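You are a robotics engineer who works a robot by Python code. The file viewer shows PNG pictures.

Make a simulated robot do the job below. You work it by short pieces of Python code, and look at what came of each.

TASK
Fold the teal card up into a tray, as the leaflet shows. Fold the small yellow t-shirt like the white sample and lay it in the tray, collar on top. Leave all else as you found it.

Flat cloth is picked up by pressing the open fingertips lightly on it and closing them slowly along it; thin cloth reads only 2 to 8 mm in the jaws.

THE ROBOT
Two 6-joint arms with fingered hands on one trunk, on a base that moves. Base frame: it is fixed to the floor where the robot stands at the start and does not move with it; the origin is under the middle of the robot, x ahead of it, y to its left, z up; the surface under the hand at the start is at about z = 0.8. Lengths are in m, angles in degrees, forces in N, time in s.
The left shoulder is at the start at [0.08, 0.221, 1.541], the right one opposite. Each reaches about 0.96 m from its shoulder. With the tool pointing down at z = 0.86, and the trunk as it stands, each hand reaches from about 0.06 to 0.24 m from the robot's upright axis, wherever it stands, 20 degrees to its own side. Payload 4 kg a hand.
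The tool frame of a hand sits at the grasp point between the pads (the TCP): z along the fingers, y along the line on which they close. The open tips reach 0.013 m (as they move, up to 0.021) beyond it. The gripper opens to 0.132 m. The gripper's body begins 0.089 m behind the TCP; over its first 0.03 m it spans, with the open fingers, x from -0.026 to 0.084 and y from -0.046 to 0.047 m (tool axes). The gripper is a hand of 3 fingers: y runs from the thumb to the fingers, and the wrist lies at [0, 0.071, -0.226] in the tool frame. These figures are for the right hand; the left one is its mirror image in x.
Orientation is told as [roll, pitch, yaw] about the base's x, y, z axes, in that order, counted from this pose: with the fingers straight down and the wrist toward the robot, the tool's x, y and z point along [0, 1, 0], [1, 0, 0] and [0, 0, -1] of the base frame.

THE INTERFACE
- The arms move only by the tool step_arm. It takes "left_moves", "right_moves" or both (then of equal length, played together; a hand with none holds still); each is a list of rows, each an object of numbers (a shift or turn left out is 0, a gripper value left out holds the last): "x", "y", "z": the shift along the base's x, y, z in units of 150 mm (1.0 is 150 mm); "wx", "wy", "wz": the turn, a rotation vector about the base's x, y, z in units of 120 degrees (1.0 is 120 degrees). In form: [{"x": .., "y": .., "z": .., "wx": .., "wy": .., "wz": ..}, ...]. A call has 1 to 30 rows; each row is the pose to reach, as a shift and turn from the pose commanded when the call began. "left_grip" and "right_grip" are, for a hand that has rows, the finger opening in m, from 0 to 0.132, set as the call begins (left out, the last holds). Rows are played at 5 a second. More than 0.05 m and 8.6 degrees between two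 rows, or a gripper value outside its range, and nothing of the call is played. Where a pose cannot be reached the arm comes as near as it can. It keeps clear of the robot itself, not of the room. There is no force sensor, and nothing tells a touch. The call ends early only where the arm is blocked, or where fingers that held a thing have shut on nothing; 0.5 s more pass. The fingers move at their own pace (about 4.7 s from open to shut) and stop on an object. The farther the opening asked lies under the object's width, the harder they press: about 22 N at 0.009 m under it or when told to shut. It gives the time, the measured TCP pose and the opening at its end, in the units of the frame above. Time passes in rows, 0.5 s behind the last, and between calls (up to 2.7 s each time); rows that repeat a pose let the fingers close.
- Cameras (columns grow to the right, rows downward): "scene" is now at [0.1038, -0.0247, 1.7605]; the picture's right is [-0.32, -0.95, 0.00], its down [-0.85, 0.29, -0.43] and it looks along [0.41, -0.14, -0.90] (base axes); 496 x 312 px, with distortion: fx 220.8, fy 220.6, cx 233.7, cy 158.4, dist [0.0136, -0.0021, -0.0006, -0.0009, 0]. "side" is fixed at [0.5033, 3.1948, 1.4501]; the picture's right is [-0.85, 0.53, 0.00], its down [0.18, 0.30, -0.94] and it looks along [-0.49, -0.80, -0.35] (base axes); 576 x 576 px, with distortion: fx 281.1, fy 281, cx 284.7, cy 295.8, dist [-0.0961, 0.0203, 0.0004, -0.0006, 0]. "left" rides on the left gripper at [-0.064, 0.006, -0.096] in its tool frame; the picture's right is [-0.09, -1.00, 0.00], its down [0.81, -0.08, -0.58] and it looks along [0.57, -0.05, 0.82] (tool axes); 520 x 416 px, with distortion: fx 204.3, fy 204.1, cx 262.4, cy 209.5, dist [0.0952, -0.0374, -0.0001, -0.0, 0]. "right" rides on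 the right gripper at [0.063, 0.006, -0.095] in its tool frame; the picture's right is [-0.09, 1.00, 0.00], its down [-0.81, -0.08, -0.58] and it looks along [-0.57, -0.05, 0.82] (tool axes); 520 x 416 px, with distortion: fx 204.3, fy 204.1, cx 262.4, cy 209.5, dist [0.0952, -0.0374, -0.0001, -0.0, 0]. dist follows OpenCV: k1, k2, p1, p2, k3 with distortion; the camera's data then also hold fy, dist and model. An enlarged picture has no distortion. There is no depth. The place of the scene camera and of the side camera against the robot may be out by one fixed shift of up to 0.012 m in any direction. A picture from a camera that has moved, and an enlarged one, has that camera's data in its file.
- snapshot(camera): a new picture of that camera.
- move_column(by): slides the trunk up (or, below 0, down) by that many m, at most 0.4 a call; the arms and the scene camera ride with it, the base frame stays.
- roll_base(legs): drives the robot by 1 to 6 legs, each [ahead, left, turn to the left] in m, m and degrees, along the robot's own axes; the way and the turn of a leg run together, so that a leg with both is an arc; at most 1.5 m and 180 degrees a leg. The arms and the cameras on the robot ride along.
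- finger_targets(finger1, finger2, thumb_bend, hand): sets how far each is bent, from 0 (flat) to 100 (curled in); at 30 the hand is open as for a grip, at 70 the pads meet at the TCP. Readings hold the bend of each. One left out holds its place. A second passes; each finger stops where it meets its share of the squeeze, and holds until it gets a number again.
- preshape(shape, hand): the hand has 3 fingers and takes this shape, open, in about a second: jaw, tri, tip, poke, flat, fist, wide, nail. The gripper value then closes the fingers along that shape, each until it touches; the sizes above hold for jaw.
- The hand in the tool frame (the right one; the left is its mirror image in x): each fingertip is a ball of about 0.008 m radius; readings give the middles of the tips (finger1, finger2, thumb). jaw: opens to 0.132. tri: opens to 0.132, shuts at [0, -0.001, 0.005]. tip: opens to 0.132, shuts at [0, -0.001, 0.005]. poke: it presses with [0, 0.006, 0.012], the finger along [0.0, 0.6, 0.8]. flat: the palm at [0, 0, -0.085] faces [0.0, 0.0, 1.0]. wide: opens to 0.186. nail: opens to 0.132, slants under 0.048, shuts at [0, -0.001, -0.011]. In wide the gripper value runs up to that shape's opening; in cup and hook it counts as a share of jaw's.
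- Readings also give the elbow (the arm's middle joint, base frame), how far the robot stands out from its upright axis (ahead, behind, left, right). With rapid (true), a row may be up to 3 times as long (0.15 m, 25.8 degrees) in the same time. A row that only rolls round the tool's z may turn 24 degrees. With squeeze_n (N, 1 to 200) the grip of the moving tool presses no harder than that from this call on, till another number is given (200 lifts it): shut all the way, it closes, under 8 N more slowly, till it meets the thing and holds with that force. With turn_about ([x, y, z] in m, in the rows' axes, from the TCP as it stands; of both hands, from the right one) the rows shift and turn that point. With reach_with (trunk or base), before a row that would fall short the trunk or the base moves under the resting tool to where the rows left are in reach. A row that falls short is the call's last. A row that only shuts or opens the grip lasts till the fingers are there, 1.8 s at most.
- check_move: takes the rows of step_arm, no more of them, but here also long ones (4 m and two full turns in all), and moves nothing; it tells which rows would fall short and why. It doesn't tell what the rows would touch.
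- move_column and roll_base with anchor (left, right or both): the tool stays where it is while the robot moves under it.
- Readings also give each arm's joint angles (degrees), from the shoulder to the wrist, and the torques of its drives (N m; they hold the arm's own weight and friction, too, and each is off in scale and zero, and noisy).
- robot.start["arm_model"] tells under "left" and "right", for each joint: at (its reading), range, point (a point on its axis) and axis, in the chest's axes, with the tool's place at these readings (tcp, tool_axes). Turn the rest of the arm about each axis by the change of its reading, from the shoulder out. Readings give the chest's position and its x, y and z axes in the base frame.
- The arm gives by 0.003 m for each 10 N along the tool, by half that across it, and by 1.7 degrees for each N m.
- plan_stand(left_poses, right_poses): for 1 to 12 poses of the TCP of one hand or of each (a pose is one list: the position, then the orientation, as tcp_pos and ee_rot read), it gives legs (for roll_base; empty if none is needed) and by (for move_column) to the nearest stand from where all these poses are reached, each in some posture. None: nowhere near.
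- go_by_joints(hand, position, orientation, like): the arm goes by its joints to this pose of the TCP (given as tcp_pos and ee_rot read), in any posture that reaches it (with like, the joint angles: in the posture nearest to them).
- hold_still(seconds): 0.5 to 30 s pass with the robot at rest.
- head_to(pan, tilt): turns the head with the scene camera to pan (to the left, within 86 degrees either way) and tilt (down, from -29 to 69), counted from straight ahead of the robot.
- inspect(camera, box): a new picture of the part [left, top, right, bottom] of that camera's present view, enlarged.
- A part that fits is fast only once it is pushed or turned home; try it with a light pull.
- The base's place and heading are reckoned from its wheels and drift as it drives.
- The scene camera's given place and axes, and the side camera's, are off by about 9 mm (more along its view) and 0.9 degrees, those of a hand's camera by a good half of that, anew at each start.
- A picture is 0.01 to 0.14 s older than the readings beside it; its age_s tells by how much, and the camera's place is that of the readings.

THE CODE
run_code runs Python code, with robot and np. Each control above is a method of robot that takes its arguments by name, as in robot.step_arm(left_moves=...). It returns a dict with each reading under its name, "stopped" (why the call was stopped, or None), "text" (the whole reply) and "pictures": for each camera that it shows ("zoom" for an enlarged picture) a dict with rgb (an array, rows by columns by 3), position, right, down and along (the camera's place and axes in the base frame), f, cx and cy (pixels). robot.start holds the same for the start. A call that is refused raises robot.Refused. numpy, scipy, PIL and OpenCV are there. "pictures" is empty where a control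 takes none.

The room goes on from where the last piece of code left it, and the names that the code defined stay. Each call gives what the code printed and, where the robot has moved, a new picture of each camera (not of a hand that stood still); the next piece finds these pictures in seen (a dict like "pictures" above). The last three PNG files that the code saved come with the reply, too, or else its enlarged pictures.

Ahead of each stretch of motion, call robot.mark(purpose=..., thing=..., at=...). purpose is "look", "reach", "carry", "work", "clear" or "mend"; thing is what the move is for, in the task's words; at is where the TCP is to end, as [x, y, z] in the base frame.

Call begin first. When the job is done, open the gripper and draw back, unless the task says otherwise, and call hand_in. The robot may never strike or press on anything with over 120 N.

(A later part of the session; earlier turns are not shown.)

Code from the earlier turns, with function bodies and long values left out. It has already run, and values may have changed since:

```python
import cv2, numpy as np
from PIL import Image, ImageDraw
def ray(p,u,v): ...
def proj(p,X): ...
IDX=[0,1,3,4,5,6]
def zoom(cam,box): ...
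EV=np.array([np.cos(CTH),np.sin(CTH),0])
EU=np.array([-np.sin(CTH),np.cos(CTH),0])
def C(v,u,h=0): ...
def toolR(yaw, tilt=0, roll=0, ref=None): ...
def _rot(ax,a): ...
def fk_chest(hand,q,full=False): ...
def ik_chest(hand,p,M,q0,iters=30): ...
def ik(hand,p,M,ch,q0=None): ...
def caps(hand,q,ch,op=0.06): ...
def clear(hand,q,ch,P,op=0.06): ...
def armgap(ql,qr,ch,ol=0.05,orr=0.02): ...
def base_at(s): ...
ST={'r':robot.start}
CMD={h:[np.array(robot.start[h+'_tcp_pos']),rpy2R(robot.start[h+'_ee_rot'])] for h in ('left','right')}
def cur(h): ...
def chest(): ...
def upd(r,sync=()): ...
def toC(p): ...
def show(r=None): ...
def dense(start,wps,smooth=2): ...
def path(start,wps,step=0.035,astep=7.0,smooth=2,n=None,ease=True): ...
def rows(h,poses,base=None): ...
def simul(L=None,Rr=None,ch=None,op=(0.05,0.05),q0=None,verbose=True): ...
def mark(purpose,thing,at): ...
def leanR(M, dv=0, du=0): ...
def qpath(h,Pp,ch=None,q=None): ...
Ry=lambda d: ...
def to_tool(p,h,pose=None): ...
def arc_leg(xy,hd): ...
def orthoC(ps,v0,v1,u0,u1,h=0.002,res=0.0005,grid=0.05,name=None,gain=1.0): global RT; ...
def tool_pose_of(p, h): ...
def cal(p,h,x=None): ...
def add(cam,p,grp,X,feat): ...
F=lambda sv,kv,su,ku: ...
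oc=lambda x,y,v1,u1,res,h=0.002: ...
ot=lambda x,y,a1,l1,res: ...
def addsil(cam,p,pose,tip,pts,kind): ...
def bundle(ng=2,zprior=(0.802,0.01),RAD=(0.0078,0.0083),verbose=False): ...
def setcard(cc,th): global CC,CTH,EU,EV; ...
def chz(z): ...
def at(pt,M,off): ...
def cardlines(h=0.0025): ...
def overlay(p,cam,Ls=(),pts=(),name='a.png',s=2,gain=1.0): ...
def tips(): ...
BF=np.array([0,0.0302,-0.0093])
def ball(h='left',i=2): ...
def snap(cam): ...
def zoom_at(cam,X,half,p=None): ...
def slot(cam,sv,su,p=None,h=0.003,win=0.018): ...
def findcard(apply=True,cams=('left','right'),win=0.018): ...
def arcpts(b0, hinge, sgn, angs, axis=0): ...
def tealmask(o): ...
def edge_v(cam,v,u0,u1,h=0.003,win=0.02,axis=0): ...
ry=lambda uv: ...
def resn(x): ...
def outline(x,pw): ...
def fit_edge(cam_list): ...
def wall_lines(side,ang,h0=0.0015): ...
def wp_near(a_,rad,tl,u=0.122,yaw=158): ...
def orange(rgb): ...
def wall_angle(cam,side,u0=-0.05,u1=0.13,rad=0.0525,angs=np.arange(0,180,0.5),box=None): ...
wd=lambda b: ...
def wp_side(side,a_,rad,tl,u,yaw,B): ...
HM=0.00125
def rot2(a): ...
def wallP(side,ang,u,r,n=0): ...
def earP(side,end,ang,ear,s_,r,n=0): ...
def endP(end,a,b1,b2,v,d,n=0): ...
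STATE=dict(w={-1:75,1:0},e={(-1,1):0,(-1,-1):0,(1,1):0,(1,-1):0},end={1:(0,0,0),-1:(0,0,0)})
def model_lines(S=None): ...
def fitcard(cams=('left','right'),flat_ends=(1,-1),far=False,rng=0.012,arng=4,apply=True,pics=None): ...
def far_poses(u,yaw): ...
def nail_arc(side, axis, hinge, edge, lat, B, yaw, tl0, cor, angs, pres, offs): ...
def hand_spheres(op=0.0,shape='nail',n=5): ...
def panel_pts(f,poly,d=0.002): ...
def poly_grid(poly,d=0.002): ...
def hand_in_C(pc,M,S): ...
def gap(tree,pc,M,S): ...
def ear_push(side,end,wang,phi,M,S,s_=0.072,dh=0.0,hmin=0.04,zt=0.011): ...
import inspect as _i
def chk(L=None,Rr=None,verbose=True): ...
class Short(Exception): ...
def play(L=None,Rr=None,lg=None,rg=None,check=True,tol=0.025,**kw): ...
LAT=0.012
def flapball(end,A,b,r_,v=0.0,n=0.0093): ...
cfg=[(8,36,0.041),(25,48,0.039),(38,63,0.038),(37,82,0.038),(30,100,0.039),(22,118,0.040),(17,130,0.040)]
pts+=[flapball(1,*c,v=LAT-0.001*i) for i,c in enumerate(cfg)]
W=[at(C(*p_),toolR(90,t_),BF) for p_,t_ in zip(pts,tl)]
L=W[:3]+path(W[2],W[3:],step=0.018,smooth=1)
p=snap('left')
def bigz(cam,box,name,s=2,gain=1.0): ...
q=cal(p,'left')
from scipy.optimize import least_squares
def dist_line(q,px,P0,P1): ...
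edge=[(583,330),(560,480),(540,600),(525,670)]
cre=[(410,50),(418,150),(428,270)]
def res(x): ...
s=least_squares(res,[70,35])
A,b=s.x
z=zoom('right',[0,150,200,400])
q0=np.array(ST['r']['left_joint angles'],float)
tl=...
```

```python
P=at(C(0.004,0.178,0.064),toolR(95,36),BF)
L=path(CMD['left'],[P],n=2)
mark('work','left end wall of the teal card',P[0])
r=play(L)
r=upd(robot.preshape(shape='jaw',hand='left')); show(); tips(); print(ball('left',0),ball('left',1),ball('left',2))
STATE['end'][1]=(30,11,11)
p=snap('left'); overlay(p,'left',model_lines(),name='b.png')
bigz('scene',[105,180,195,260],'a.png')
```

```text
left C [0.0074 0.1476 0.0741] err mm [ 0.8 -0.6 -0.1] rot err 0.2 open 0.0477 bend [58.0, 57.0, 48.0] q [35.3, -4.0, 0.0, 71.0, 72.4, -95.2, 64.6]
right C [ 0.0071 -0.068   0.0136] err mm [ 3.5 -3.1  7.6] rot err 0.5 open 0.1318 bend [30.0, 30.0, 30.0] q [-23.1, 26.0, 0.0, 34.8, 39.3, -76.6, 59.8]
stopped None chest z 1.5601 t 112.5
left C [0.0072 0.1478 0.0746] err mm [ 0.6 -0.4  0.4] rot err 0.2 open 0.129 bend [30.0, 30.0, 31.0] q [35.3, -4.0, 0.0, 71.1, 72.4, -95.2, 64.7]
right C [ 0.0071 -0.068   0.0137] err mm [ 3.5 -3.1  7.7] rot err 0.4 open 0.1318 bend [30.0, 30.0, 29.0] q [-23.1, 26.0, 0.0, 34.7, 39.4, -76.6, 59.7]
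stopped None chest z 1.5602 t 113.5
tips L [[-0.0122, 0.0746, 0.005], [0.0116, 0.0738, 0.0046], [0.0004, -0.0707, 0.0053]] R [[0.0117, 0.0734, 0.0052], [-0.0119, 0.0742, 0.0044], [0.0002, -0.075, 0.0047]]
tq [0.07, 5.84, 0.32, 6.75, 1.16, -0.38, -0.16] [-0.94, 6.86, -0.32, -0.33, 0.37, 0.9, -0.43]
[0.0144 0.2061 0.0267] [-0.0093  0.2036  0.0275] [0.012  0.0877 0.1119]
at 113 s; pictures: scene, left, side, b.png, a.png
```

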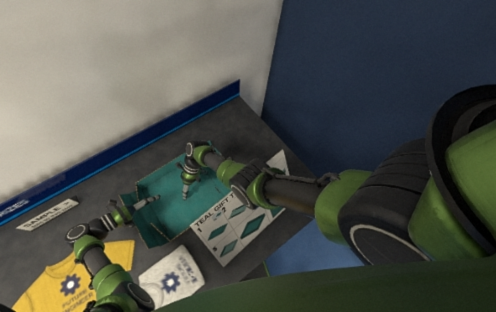

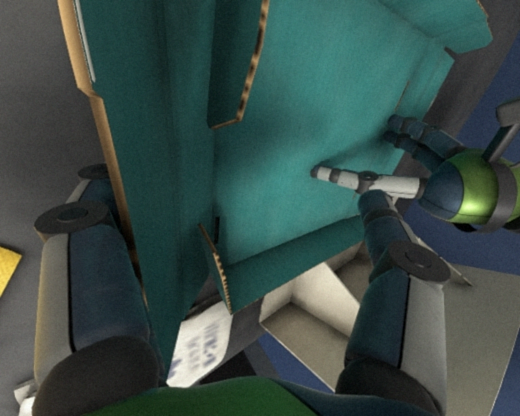

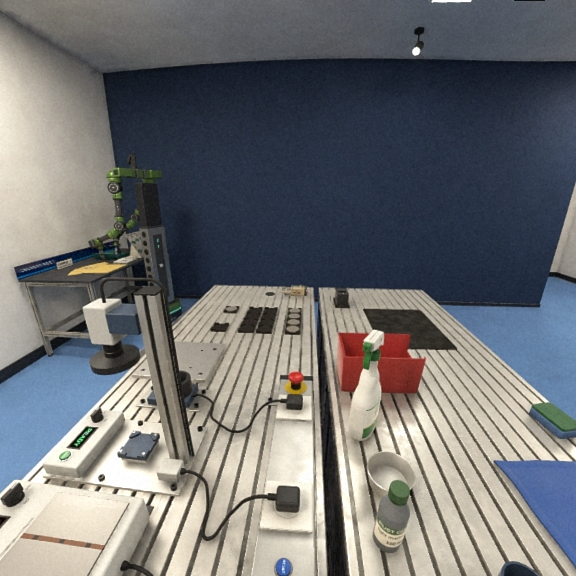

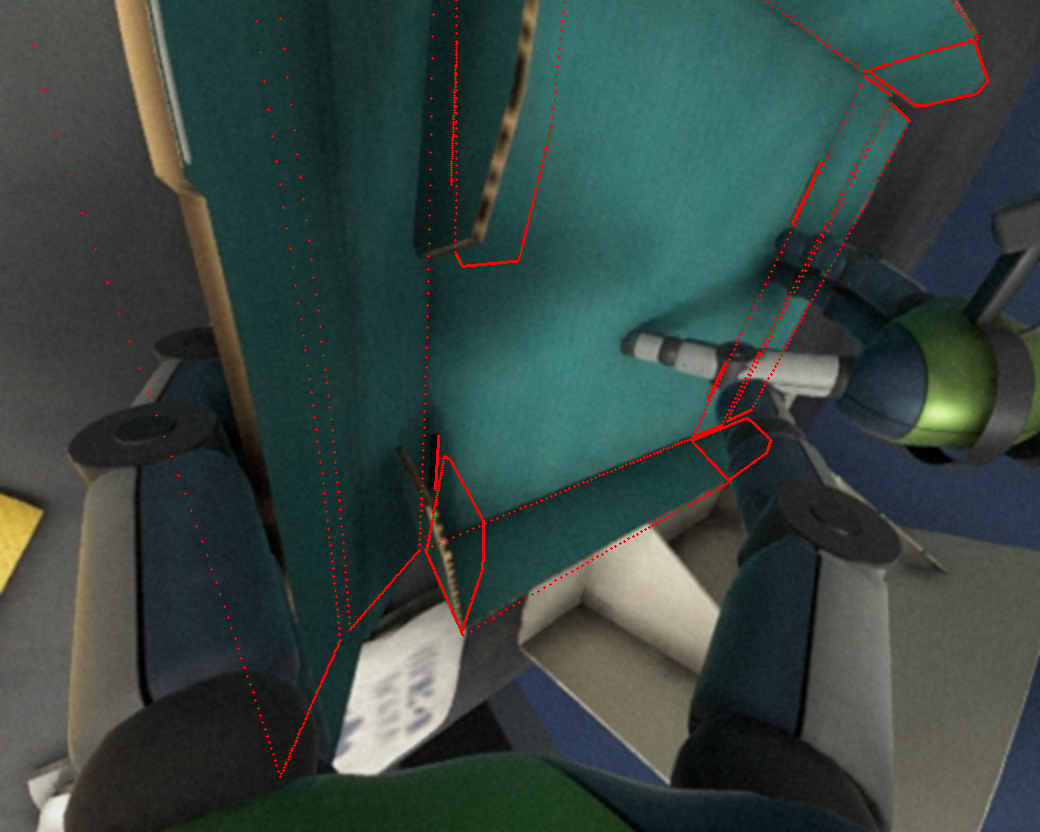

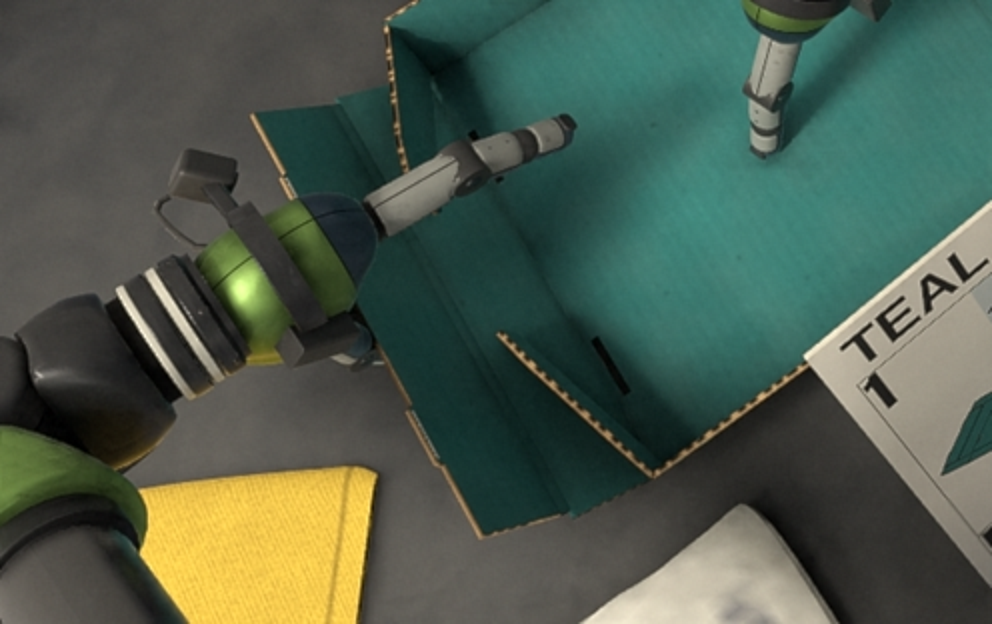

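```python
from scipy.interpolate import PchipInterpolator
def timed(keys,n,op0,op1,sx=1,end=1,lag=0.25,rate=0.028):
    # keys: (row, v,u,h, yaw,tilt) of the leading fingertip; the jaw runs op0->op1 meanwhile
    K=np.array(keys,float); f=PchipInterpolator(K[:,0],K[:,1:]); out=[]
    for k in range(1,n+1):
        v,u,h,yw,tl=f(min(k,K[-1,0])); t=0.2*k+lag
        op=max(op1,op0-rate*t) if op1<op0 else min(op1,op0+rate*t)
        zt=0.005+0.003*np.sin(np.pi*op/0.132)*0
        out.append(at(C(v,end*u,h),toolR(end*yw,tl),np.array([sx*0.012,op/2+0.008,zt])))
    return out
keys=[(0,-0.009,0.2036,0.0275,95,36),(3,-0.010,0.191,0.020,100,45),(6,-0.011,0.181,0.030,106,54),(9,-0.012,0.168,0.041,113,63),(13,-0.012,0.149,0.047,121,73)]
L=timed(keys,13,0.132,0.068)
print(np.array([toC(p_) for p_,_ in L]).round(3))
chk(L); simul(L,None,op=(0.1,0.132))
```

```text
[[0.008 0.151 0.07 ]
 [0.009 0.152 0.068]
 [0.009 0.153 0.067]
 [0.009 0.155 0.069]
 [0.009 0.157 0.073]
 [0.008 0.158 0.076]
 [0.007 0.158 0.079]
 [0.006 0.158 0.082]
 [0.005 0.158 0.084]
 [0.004 0.157 0.084]
 [0.004 0.155 0.086]
 [0.003 0.152 0.088]
 [0.002 0.149 0.089]]
check: ok
n 13 bad [] {'l-leaf': (0.193, 'elb', 0), 'l-board': (0.242, 'cam', 0), 'arms': (0.097, 't2/t', 0)} maxjump {'left': 5} end q {'left': array([  47.,    2.,   34.,  106., -107.,   38.]), 'right': array([-23.,  26.,  35.,  39., -77.,  60.])}
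at 113 s; pictures: scene, side
```

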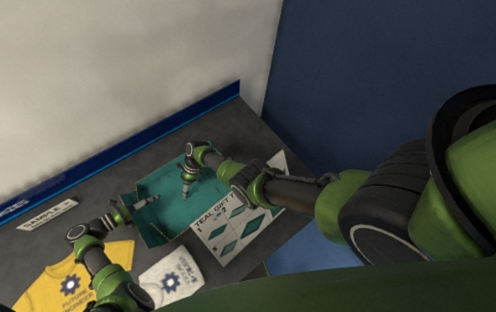

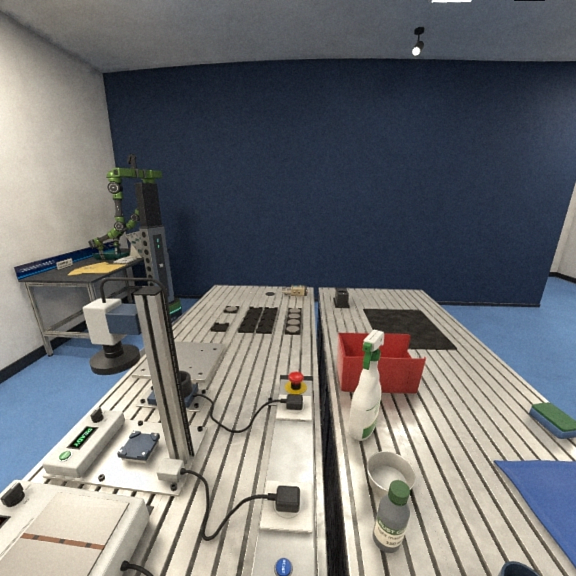

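```python
keys[-1]=(13,-0.012,0.152,0.046,121,73)
L=timed(keys,13,0.132,0.068)
mark('work','left end wall of the teal card',L[-1][0])
r=play(L,lg=0.068); tips(); print(ball('left',0),ball('left',1),ball('left',2))
STATE['end'][1]=(92,11,11); STATE['e'][(1,1)]=92; STATE['e'][(-1,1)]=92
p=snap('left'); overlay(p,'left',model_lines(),name='b.png')
bigz('scene',[105,180,195,260],'a.png')
```

```text
left C [0.0027 0.1546 0.0874] err mm [ 0.6  2.8 -0.2] rot err 0.6 open 0.0688 bend [49.0, 48.0, 49.0] q [48.7, 1.6, 0.0, 34.6, 104.0, -107.8, 38.0]
right C [ 0.0072 -0.0677  0.0138] err mm [ 3.6 -2.8  7.8] rot err 0.3 open 0.1318 bend [30.0, 30.0, 27.0] q [-23.0, 26.2, 0.0, 34.5, 39.5, -76.6, 59.6]
stopped None chest z 1.5602 t 116.8
tips L [[-0.0123, 0.0422, 0.0046], [0.0121, 0.0441, 0.0053], [-0.0004, -0.0423, 0.0039]] R [[0.0117, 0.0734, 0.0052], [-0.0119, 0.0742, 0.0044], [0.0002, -0.075, 0.0047]]
tq [-1.16, 5.45, 1.7, 3.28, 1.26, -1.52, 0.06] [-1.71, 6.11, -0.2, 0.07, 0.39, 0.88, -0.41]
[0.0092 0.1681 0.0458] [-0.0117  0.1555  0.0437] [0.0114 0.1406 0.1266]
at 117 s; pictures: scene, left, side, b.png, a.png
```

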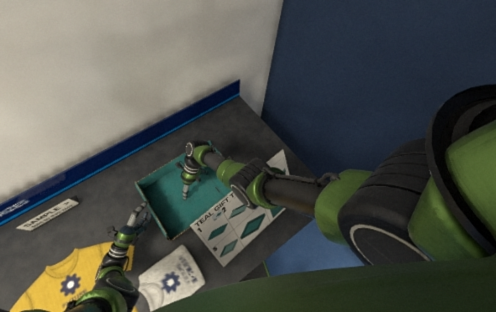

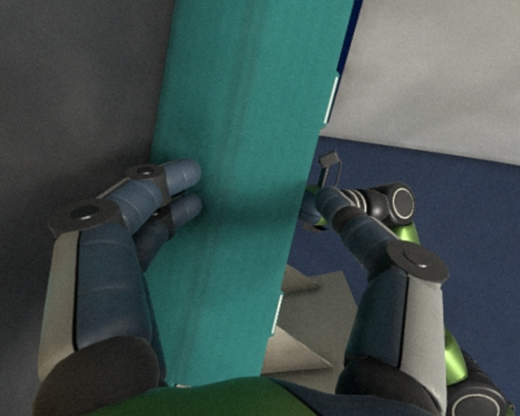

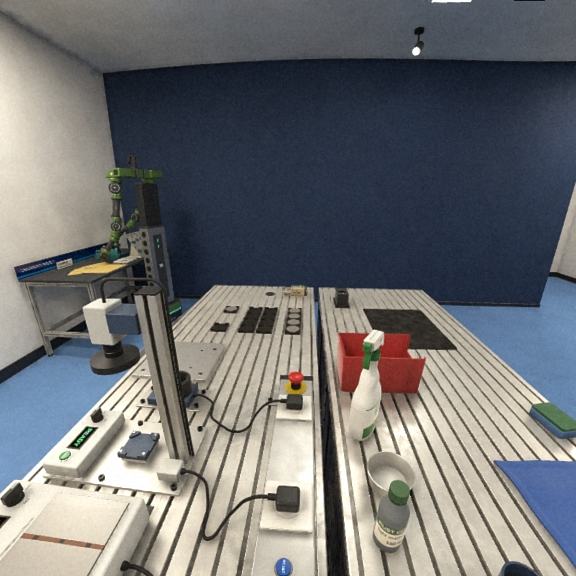

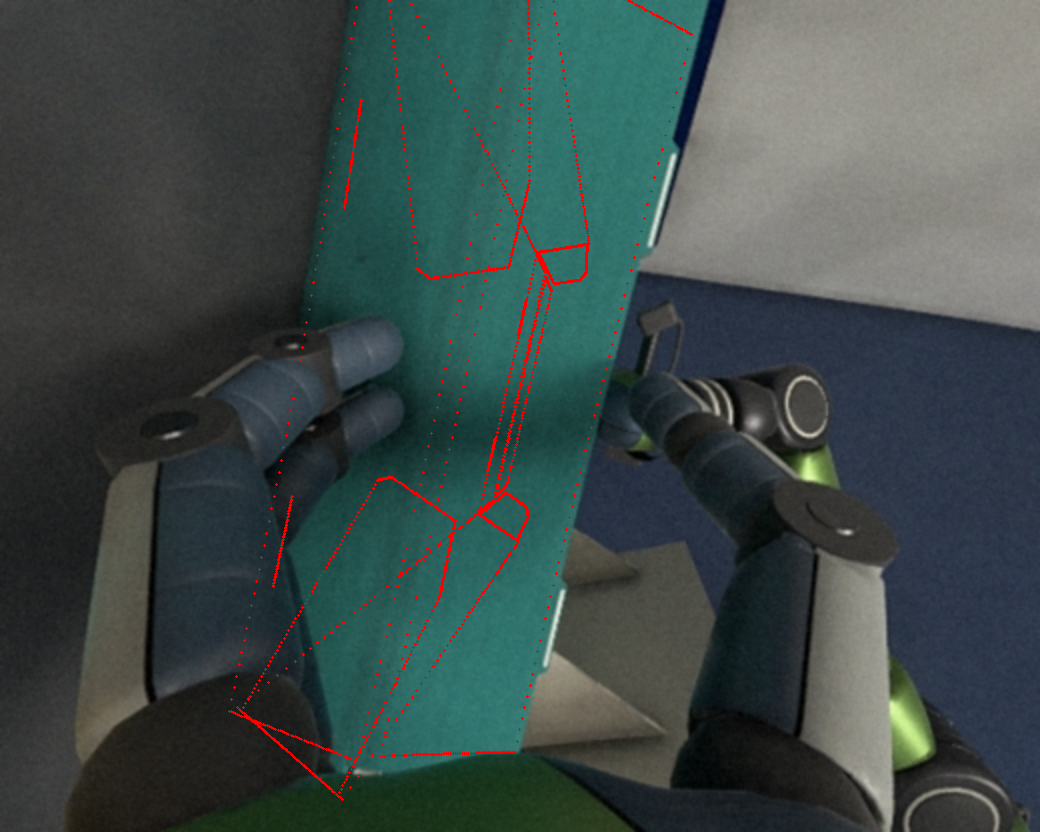

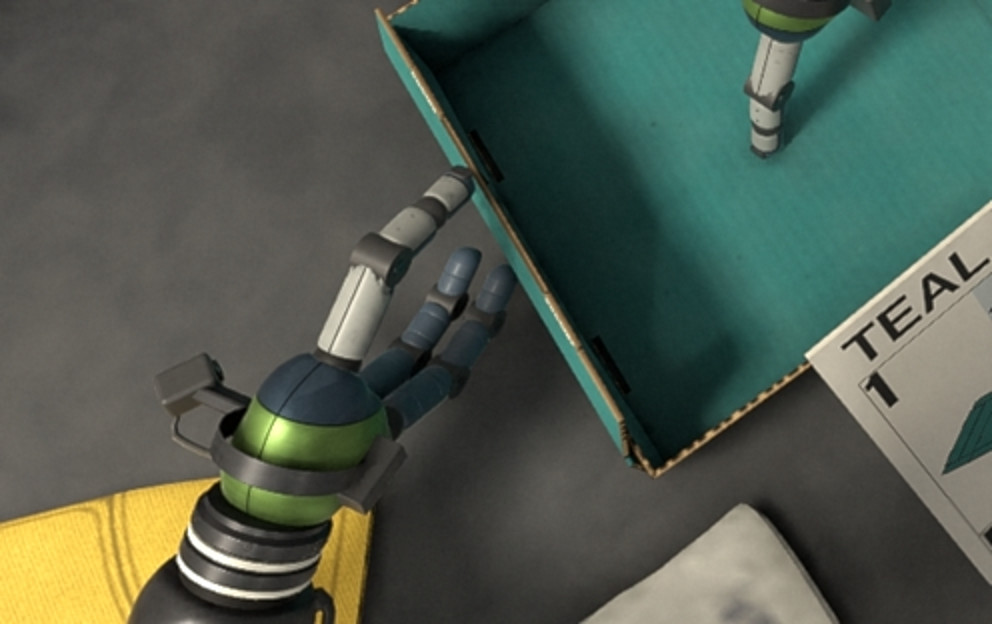

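```python
q=cal(p,'left')
edge=[(700,40),(626,310),(600,410),(578,515),(527,725)]
cor=[((-0.1308),(521,751))]
def res2(x):
    u,h=x; o=[]
    for px in edge: o.append(dist_line(q,(px[0]/2-.5,px[1]/2-.5),C(-0.1,u,h),C(0.1,u,h))*1000)
    for v,px in cor: o+=list((proj(q,C(v,u,h))[0]-(np.array(px)/2-.5)))
    return np.array(o)
s=least_squares(res2,[0.125,0.108]); print(s.x,res2(s.x).round(1))
for A in (86,88,90,92):
    print(A,[endP(1,A,b/2,b/2,0,0.1101,-0.00125)[1:].round(4) for b in (14,18,22,26)])
z=zoom('left',[130,330,300,416]); overlay(z,'left',model_lines(),name='a.png',s=2)
z=zoom('right',[0,100,200,400]); overlay(z,'right',model_lines(),name='c.png',s=2,gain=1.5)
```

```text
[0.1194 0.1091] [-0.8  0.5  0.8 -0.5  0.  -0.   0. ]
86 [array([0.1405, 0.1107]), array([0.1369, 0.11  ]), array([0.1333, 0.1091]), array([0.1298, 0.108 ])]
88 [array([0.1367, 0.1105]), array([0.1331, 0.1097]), array([0.1295, 0.1087]), array([0.1261, 0.1074])]
90 [array([0.1329, 0.1101]), array([0.1293, 0.1092]), array([0.1258, 0.1081]), array([0.1224, 0.1067])]
92 [array([0.1291, 0.1097]), array([0.1256, 0.1086]), array([0.1221, 0.1074]), array([0.1187, 0.1059])]
at 117 s; pictures: a.png, c.png
```

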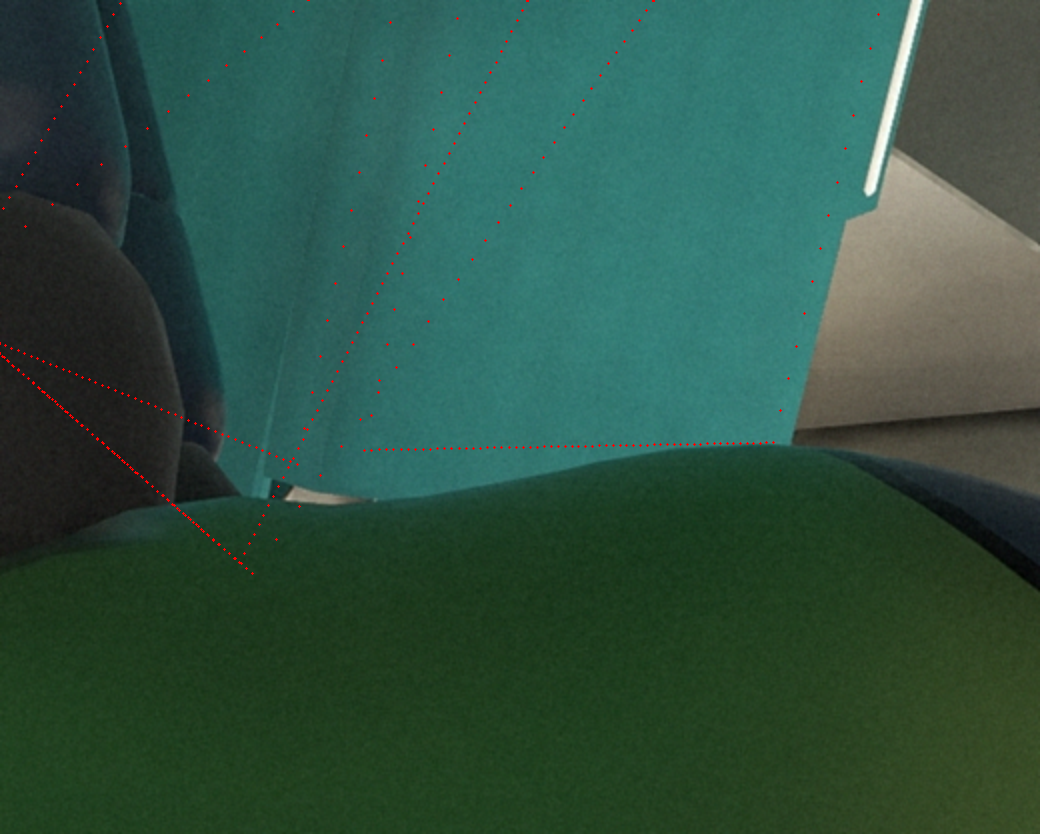

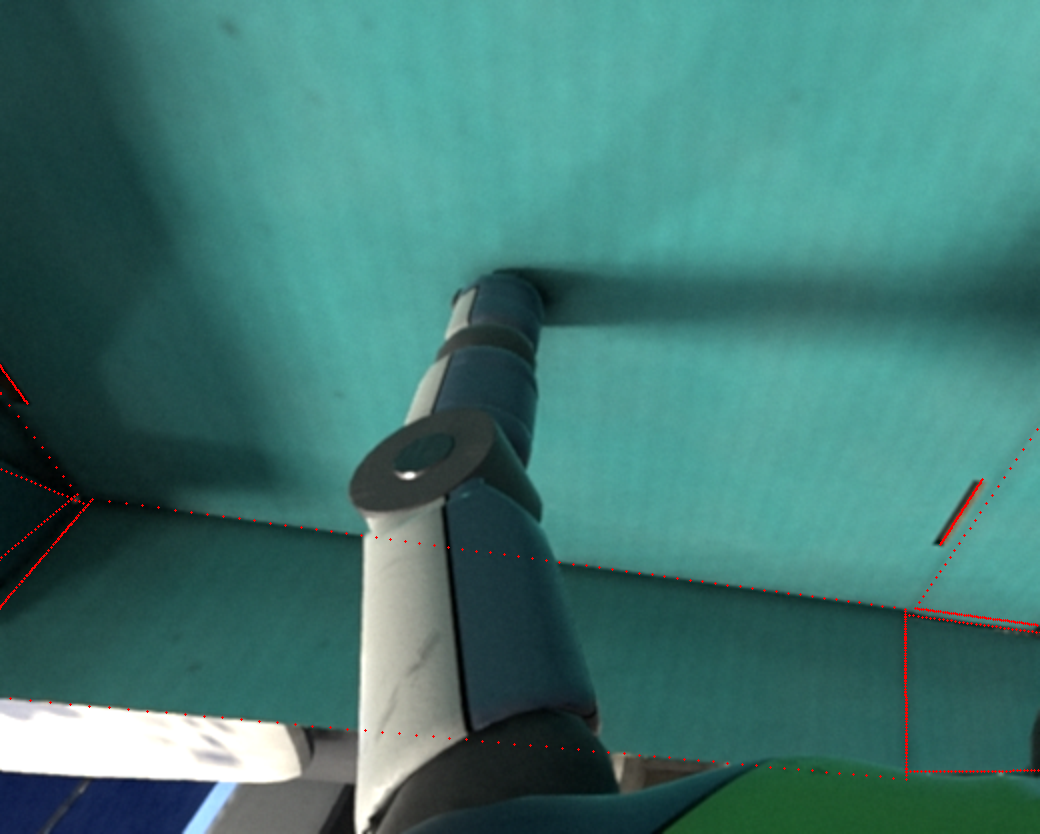

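```python
keys=[(0,-0.012,0.152,0.046,121,73),(3,-0.012,0.151,0.046,119,70),(6,-0.012,0.151,0.046,110,55),(9,-0.012,0.1515,0.046,100,37),(12,-0.012,0.152,0.044,93,21),(14,-0.012,0.152,0.041,90,12)]
L=timed(keys,14,0.068,0.036)
simul(L,None,op=(0.04,0.132))
mark('work','left inner wall of the teal card',L[-1][0])
r=play(L,lg=0.036); tips(); print(ball('left',0),ball('left',1),ball('left',2))
STATE['end'][1]=(90,55,55)
p=snap('left'); overlay(p,'left',model_lines(),name='b.png')
bigz('scene',[105,180,195,260],'a.png')
```

```text
n 14 bad [] {'l-leaf': (0.166, 'elb', 13), 'l-board': (0.242, 'cam', 12), 'arms': (0.073, 't2/t', 13)} maxjump {'left': 9} end q {'left': array([ 17.,  -7.,  82.,  53., -80.,  78.]), 'right': array([-23.,  26.,  34.,  40., -77.,  60.])}
left C [0.0083 0.126  0.0682] err mm [ 8.3 -1.6 16.9] rot err 2.7 open 0.0378 bend [59.0, 59.0, 57.0] q [19.3, -7.4, 0.0, 84.2, 55.2, -82.2, 78.3]
right C [ 0.0069 -0.0678  0.0134] err mm [ 3.3 -2.9  7.4] rot err 0.7 open 0.1306 bend [30.0, 30.0, 31.0] q [-23.2, 26.3, 0.0, 34.1, 39.4, -76.1, 59.5]
stopped None chest z 1.5604 t 120.3
tips L [[-0.0119, 0.0244, 0.006], [0.0118, 0.0267, 0.0059], [-0.0002, -0.0276, 0.0027]] R [[0.0117, 0.0734, 0.0052], [-0.0119, 0.0742, 0.0044], [0.0002, -0.075, 0.0047]]
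tq [-0.68, -11.84, 0.96, -7.11, -5.19, -0.9, 0.24] [-0.51, 6.41, -0.2, -0.93, 0.28, 0.21, -0.14]
[0.0202 0.1482 0.0565] [-0.0035  0.1502  0.0556] [0.0088 0.0986 0.0725]
at 120 s; pictures: scene, left, side, b.png, a.png
```

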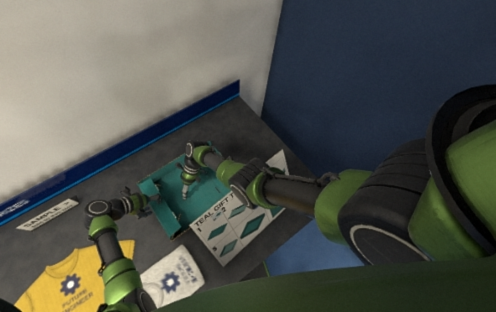

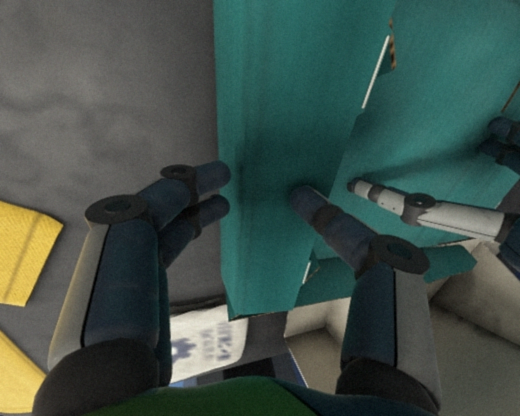

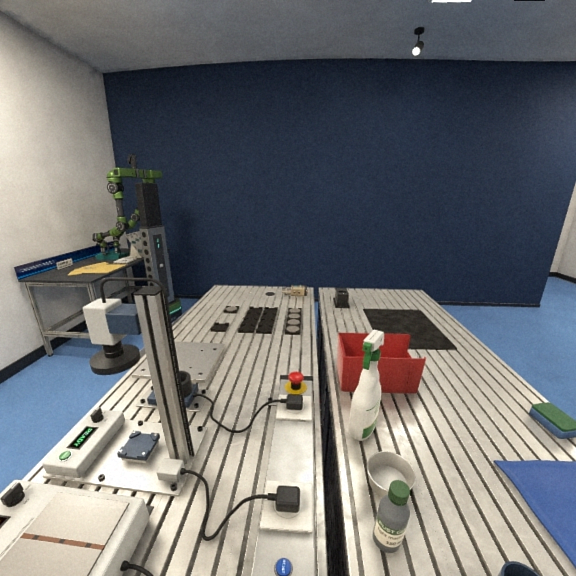

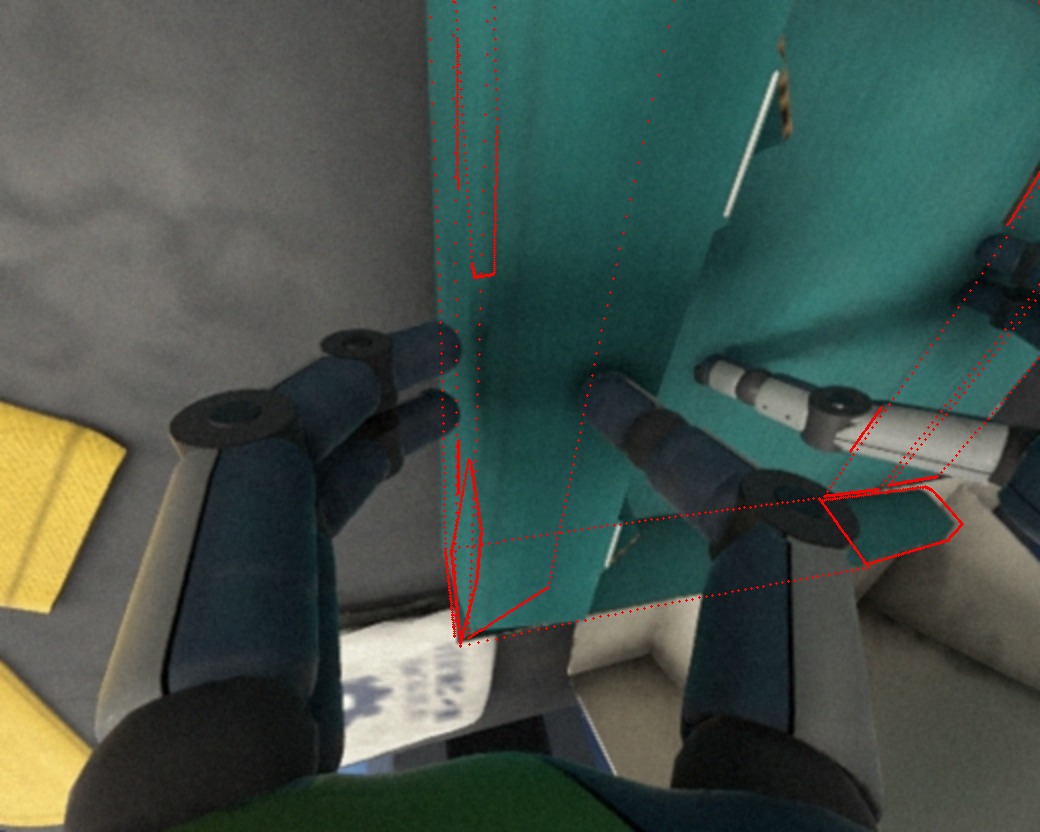

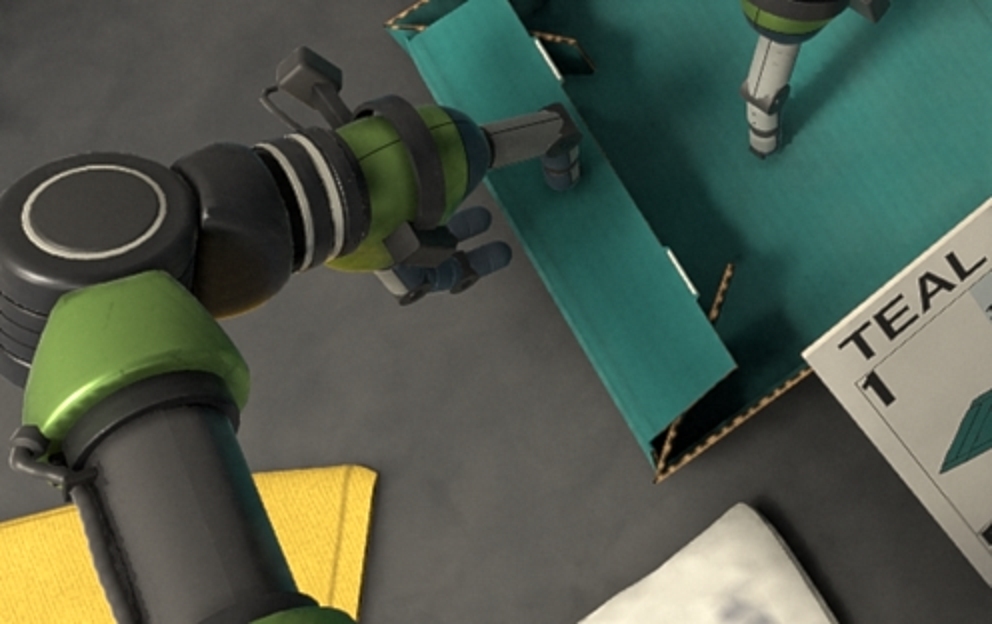

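```python
bigz('scene',[158,214,180,240],'a.png',s=2,gain=1.3)
bigz('scene',[132,168,166,196],'b.png',s=2,gain=1.3)
bigz('left',[190,240,340,340],'c.png',s=2,gain=1.6)
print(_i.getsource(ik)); 
import types
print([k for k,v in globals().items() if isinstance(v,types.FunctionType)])
```

```text
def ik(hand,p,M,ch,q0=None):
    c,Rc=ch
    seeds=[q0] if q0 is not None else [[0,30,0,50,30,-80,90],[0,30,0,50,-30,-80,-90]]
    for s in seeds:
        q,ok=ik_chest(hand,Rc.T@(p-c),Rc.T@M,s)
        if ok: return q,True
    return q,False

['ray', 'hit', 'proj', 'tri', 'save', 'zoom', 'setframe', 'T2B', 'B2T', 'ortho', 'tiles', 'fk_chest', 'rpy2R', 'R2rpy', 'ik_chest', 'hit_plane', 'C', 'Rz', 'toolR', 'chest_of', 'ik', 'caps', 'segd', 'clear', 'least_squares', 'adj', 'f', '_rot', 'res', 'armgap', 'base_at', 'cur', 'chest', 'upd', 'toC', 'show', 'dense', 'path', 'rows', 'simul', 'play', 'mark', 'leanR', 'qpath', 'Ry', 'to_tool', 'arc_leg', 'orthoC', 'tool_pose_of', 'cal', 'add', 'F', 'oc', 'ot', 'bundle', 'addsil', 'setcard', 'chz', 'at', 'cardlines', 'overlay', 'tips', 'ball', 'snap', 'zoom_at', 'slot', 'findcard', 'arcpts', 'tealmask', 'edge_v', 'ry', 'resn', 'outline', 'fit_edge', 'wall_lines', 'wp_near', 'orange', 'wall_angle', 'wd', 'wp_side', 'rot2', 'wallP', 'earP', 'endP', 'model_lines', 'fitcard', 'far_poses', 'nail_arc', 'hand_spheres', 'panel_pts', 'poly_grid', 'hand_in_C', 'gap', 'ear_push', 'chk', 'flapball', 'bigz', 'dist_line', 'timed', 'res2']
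at 120 s; pictures: a.png, b.png, c.png
```

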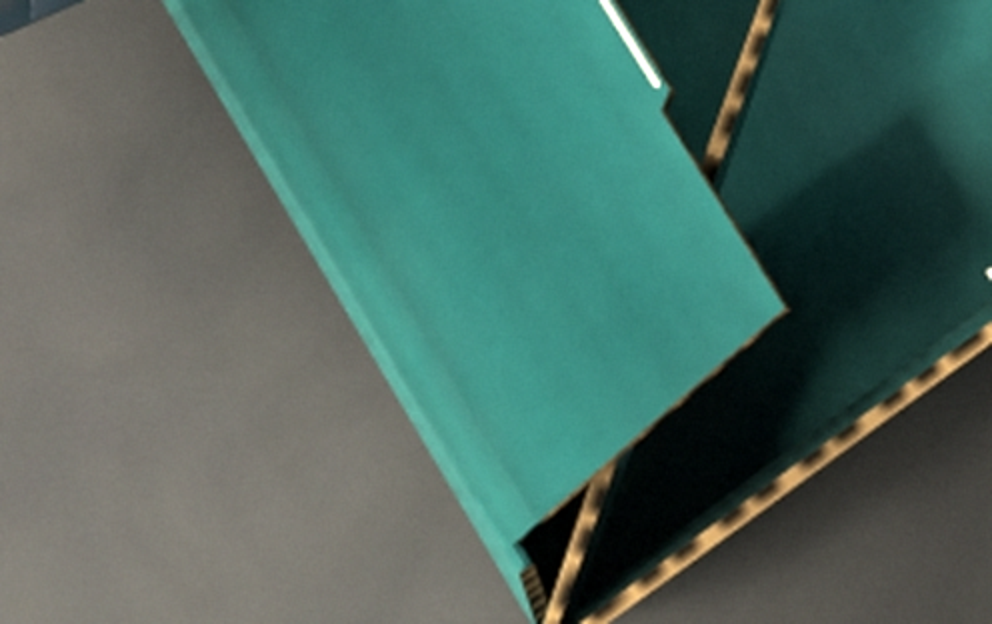

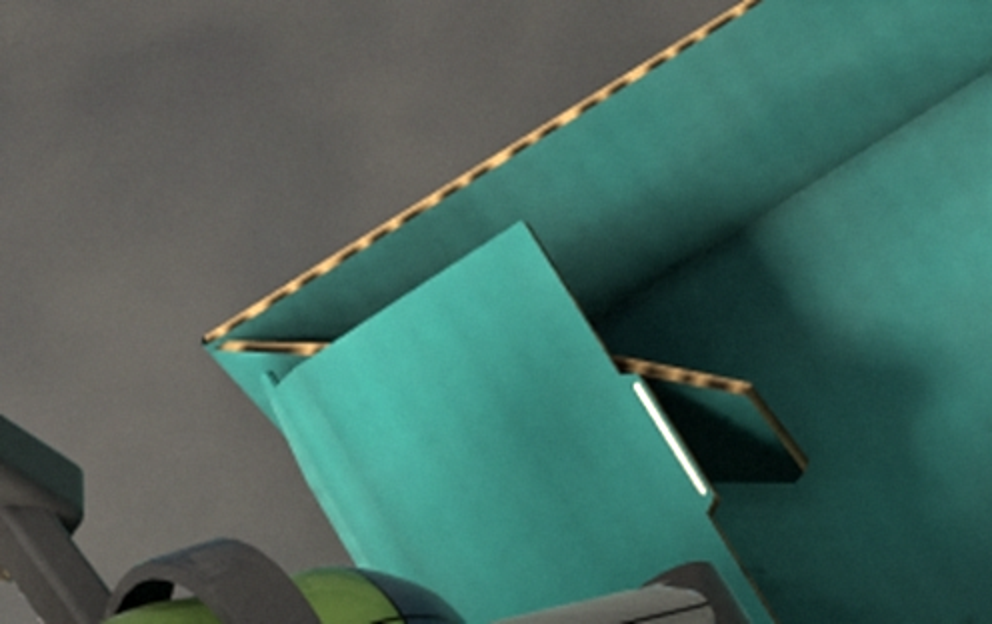

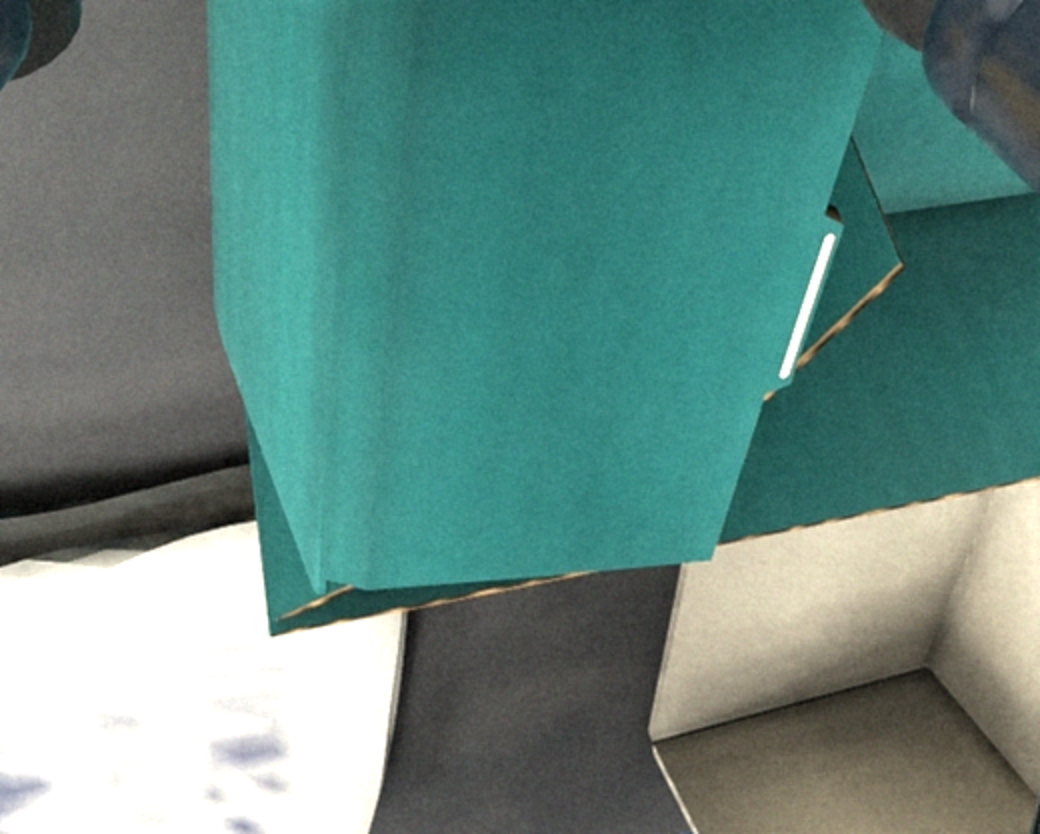

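```python
z=zoom('left',[190,240,340,340]); qz=cal(z,'left'); print(z['rgb'].shape)
feat=[((-0.137,0.0535),(320,592)),((-0.1308,0.1101),(712,560)),((-0.1335,0.0608),(372,588)),((-0.0911,0.1101),(772,392)),((-0.0546,0.1101),(826,205))]
def res3(x):
    return np.concatenate([proj(qz,C(*endP(1,*x,v,d,-0.00125)))[0]-(np.array(px)/2-.5) for (v,d),px in feat])
s=least_squares(res3,[100,40,40]); print(s.x.round(1),res3(s.x).round(1))
STATE['end'][1]=tuple(s.x); STATE['e'][(1,1)]=135; STATE['e'][(-1,1)]=135
overlay(z,'left',model_lines(),name='c.png',s=2,gain=1.5)
B2=endP(1,*s.x,0,0.0608); d=endP(1,*s.x,0,0.1101)-B2; d/=np.linalg.norm(d); t=ball('left',2)-B2; t[0]=0; print('B2',B2,'r',t@d,'n',np.linalg.norm(t-(t@d)*d))
```

```text
(417, 520, 3)
[101.6  62.2   8.5] [ 1.9  0.5 -0.2 -1.2  4.6  0.5 -4.2  1.4 -1.3  1.6]
B2 [0.     0.1268 0.0557] r 0.03021916681947275 n 0.012815328619335533
at 120 s; pictures: c.png
```

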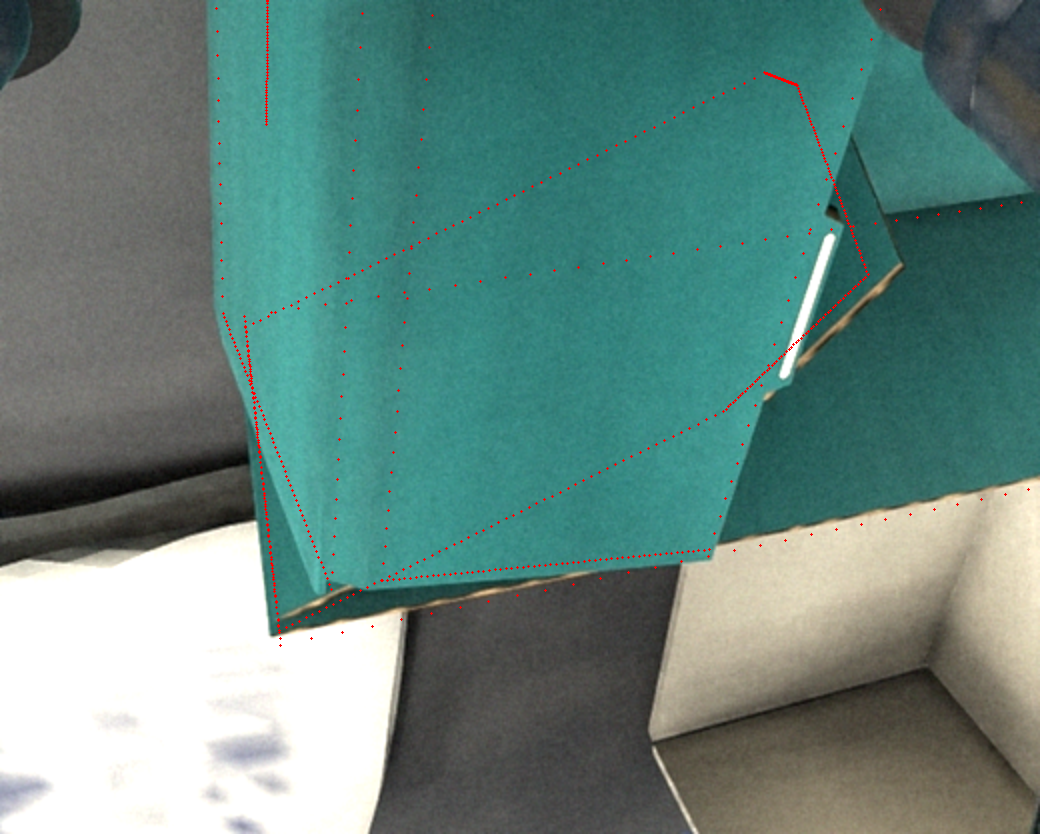

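```python
def thumbpose(v,u,h,tl,op,end=1,yaw=90): return at(C(v,end*u,h),toolR(end*yaw,tl),np.array([0,-(op/2+0.009),0.004]))
L=[thumbpose(*k,0.036) for k in [(0.004,0.100,0.064,13),(0.007,0.104,0.074,16),(0.008,0.113,0.081,22),(0.008,0.122,0.085,28),(0.008,0.127,0.0865,34)]]
mark('mend','left inner wall of the teal card',L[-1][0])
r=play(L); tips(); print(ball('left',0),ball('left',1),ball('left',2))
STATE['end'][1]=(84,30,30); STATE['e'][(1,1)]=95; STATE['e'][(-1,1)]=95
p=snap('left'); overlay(p,'left',model_lines(),name='b.png')
bigz('scene',[115,160,205,245],'a.png',gain=1.3)
```

```text
left C [0.009  0.1515 0.0753] err mm [ 1.  -0.2  0.6] rot err 0.3 open 0.0336 bend [59.0, 59.0, 60.0] q [34.3, -2.0, 0.0, 70.3, 69.2, -98.2, 64.3]
right C [ 0.0071 -0.0678  0.0136] err mm [ 3.5 -3.   7.6] rot err 0.4 open 0.1318 bend [30.0, 30.0, 30.0] q [-23.1, 26.1, 0.0, 34.6, 39.4, -76.6, 59.8]
stopped None chest z 1.5601 t 122.0
tips L [[-0.0119, 0.0244, 0.006], [0.0118, 0.0267, 0.0059], [-0.0002, -0.0245, 0.0041]] R [[0.0117, 0.0734, 0.0052], [-0.0119, 0.0742, 0.0044], [0.0002, -0.075, 0.0047]]
tq [1.02, 7.09, 1.04, 5.71, 1.25, -0.32, -0.15] [-1.32, 6.96, -0.25, -0.33, 0.33, 0.87, -0.38]
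[0.021  0.1683 0.0567] [-0.0027  0.1702  0.0554] [0.0092 0.1289 0.0856]
at 122 s; pictures: scene, left, side, b.png, a.png
```

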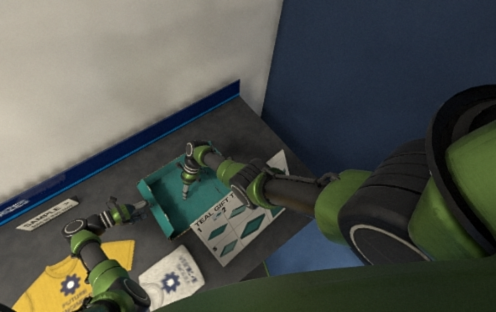

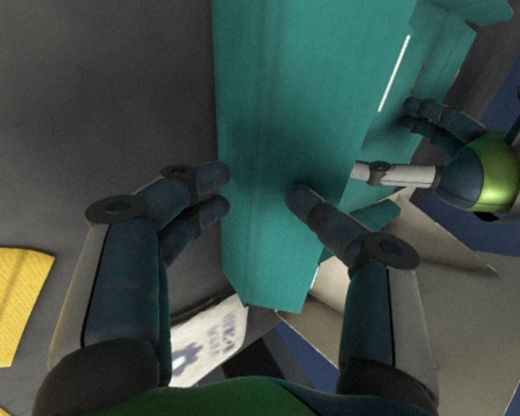

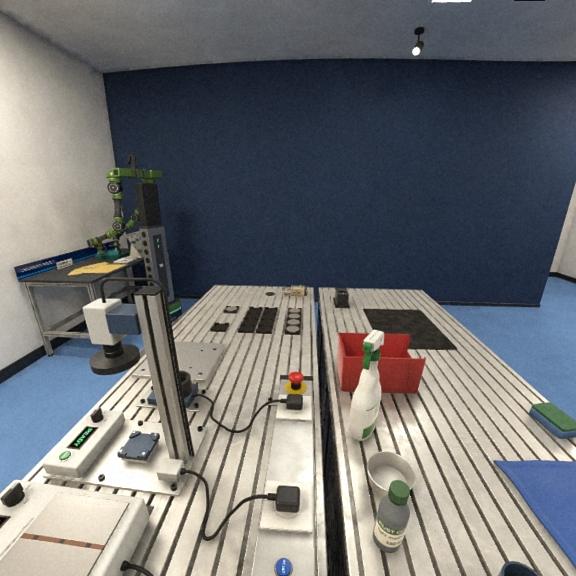

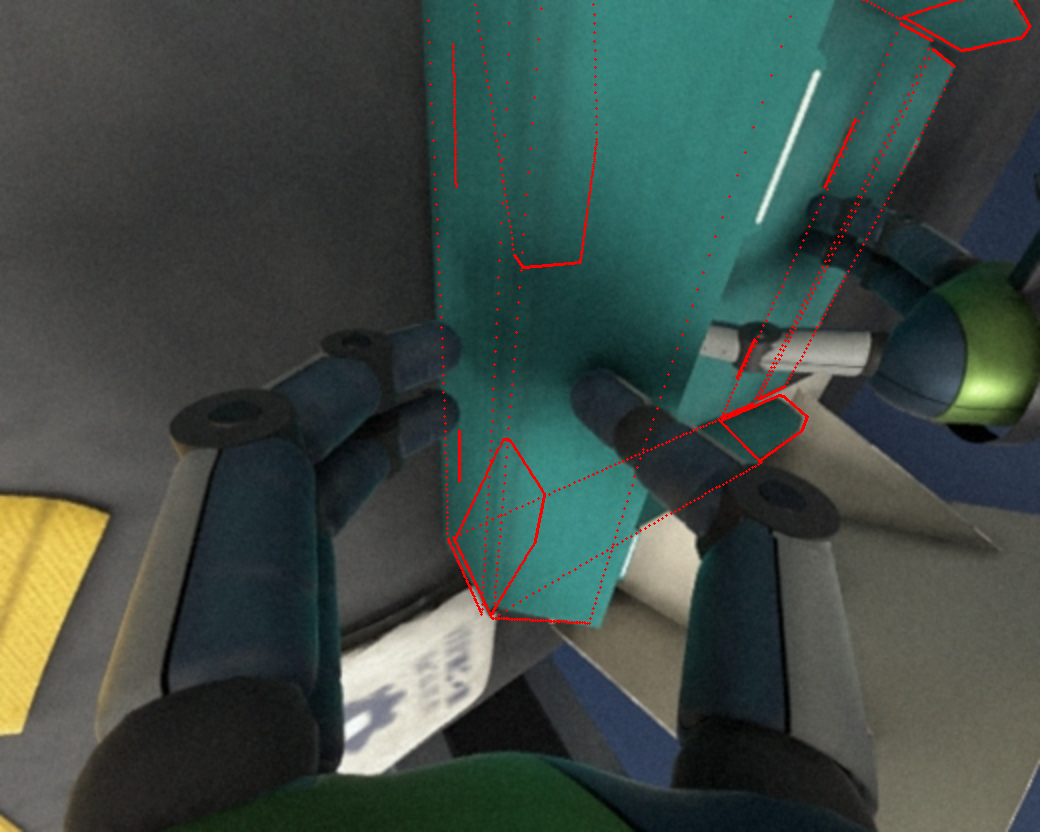

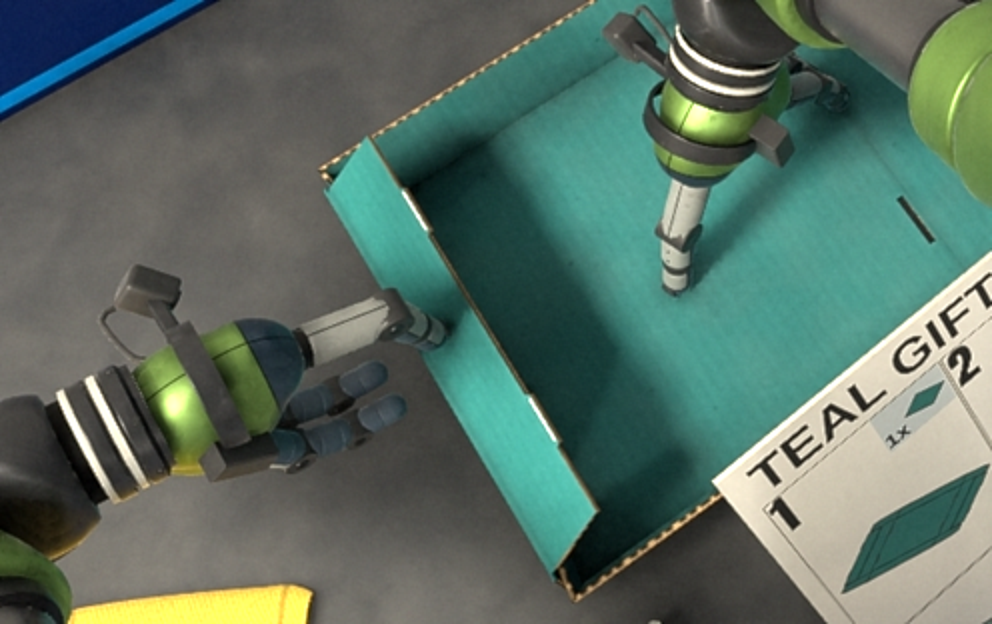

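```python
z=zoom('left',[190,240,340,340]); qz=cal(z,'left'); overlay(z,'left',model_lines(),name='c.png',s=2,gain=1.5)
bigz('scene',[158,218,180,244],'a.png',s=2,gain=1.6)
bigz('scene',[130,178,156,202],'b.png',s=2,gain=1.6)
```

```text
at 122 s; pictures: c.png, a.png, b.png
```

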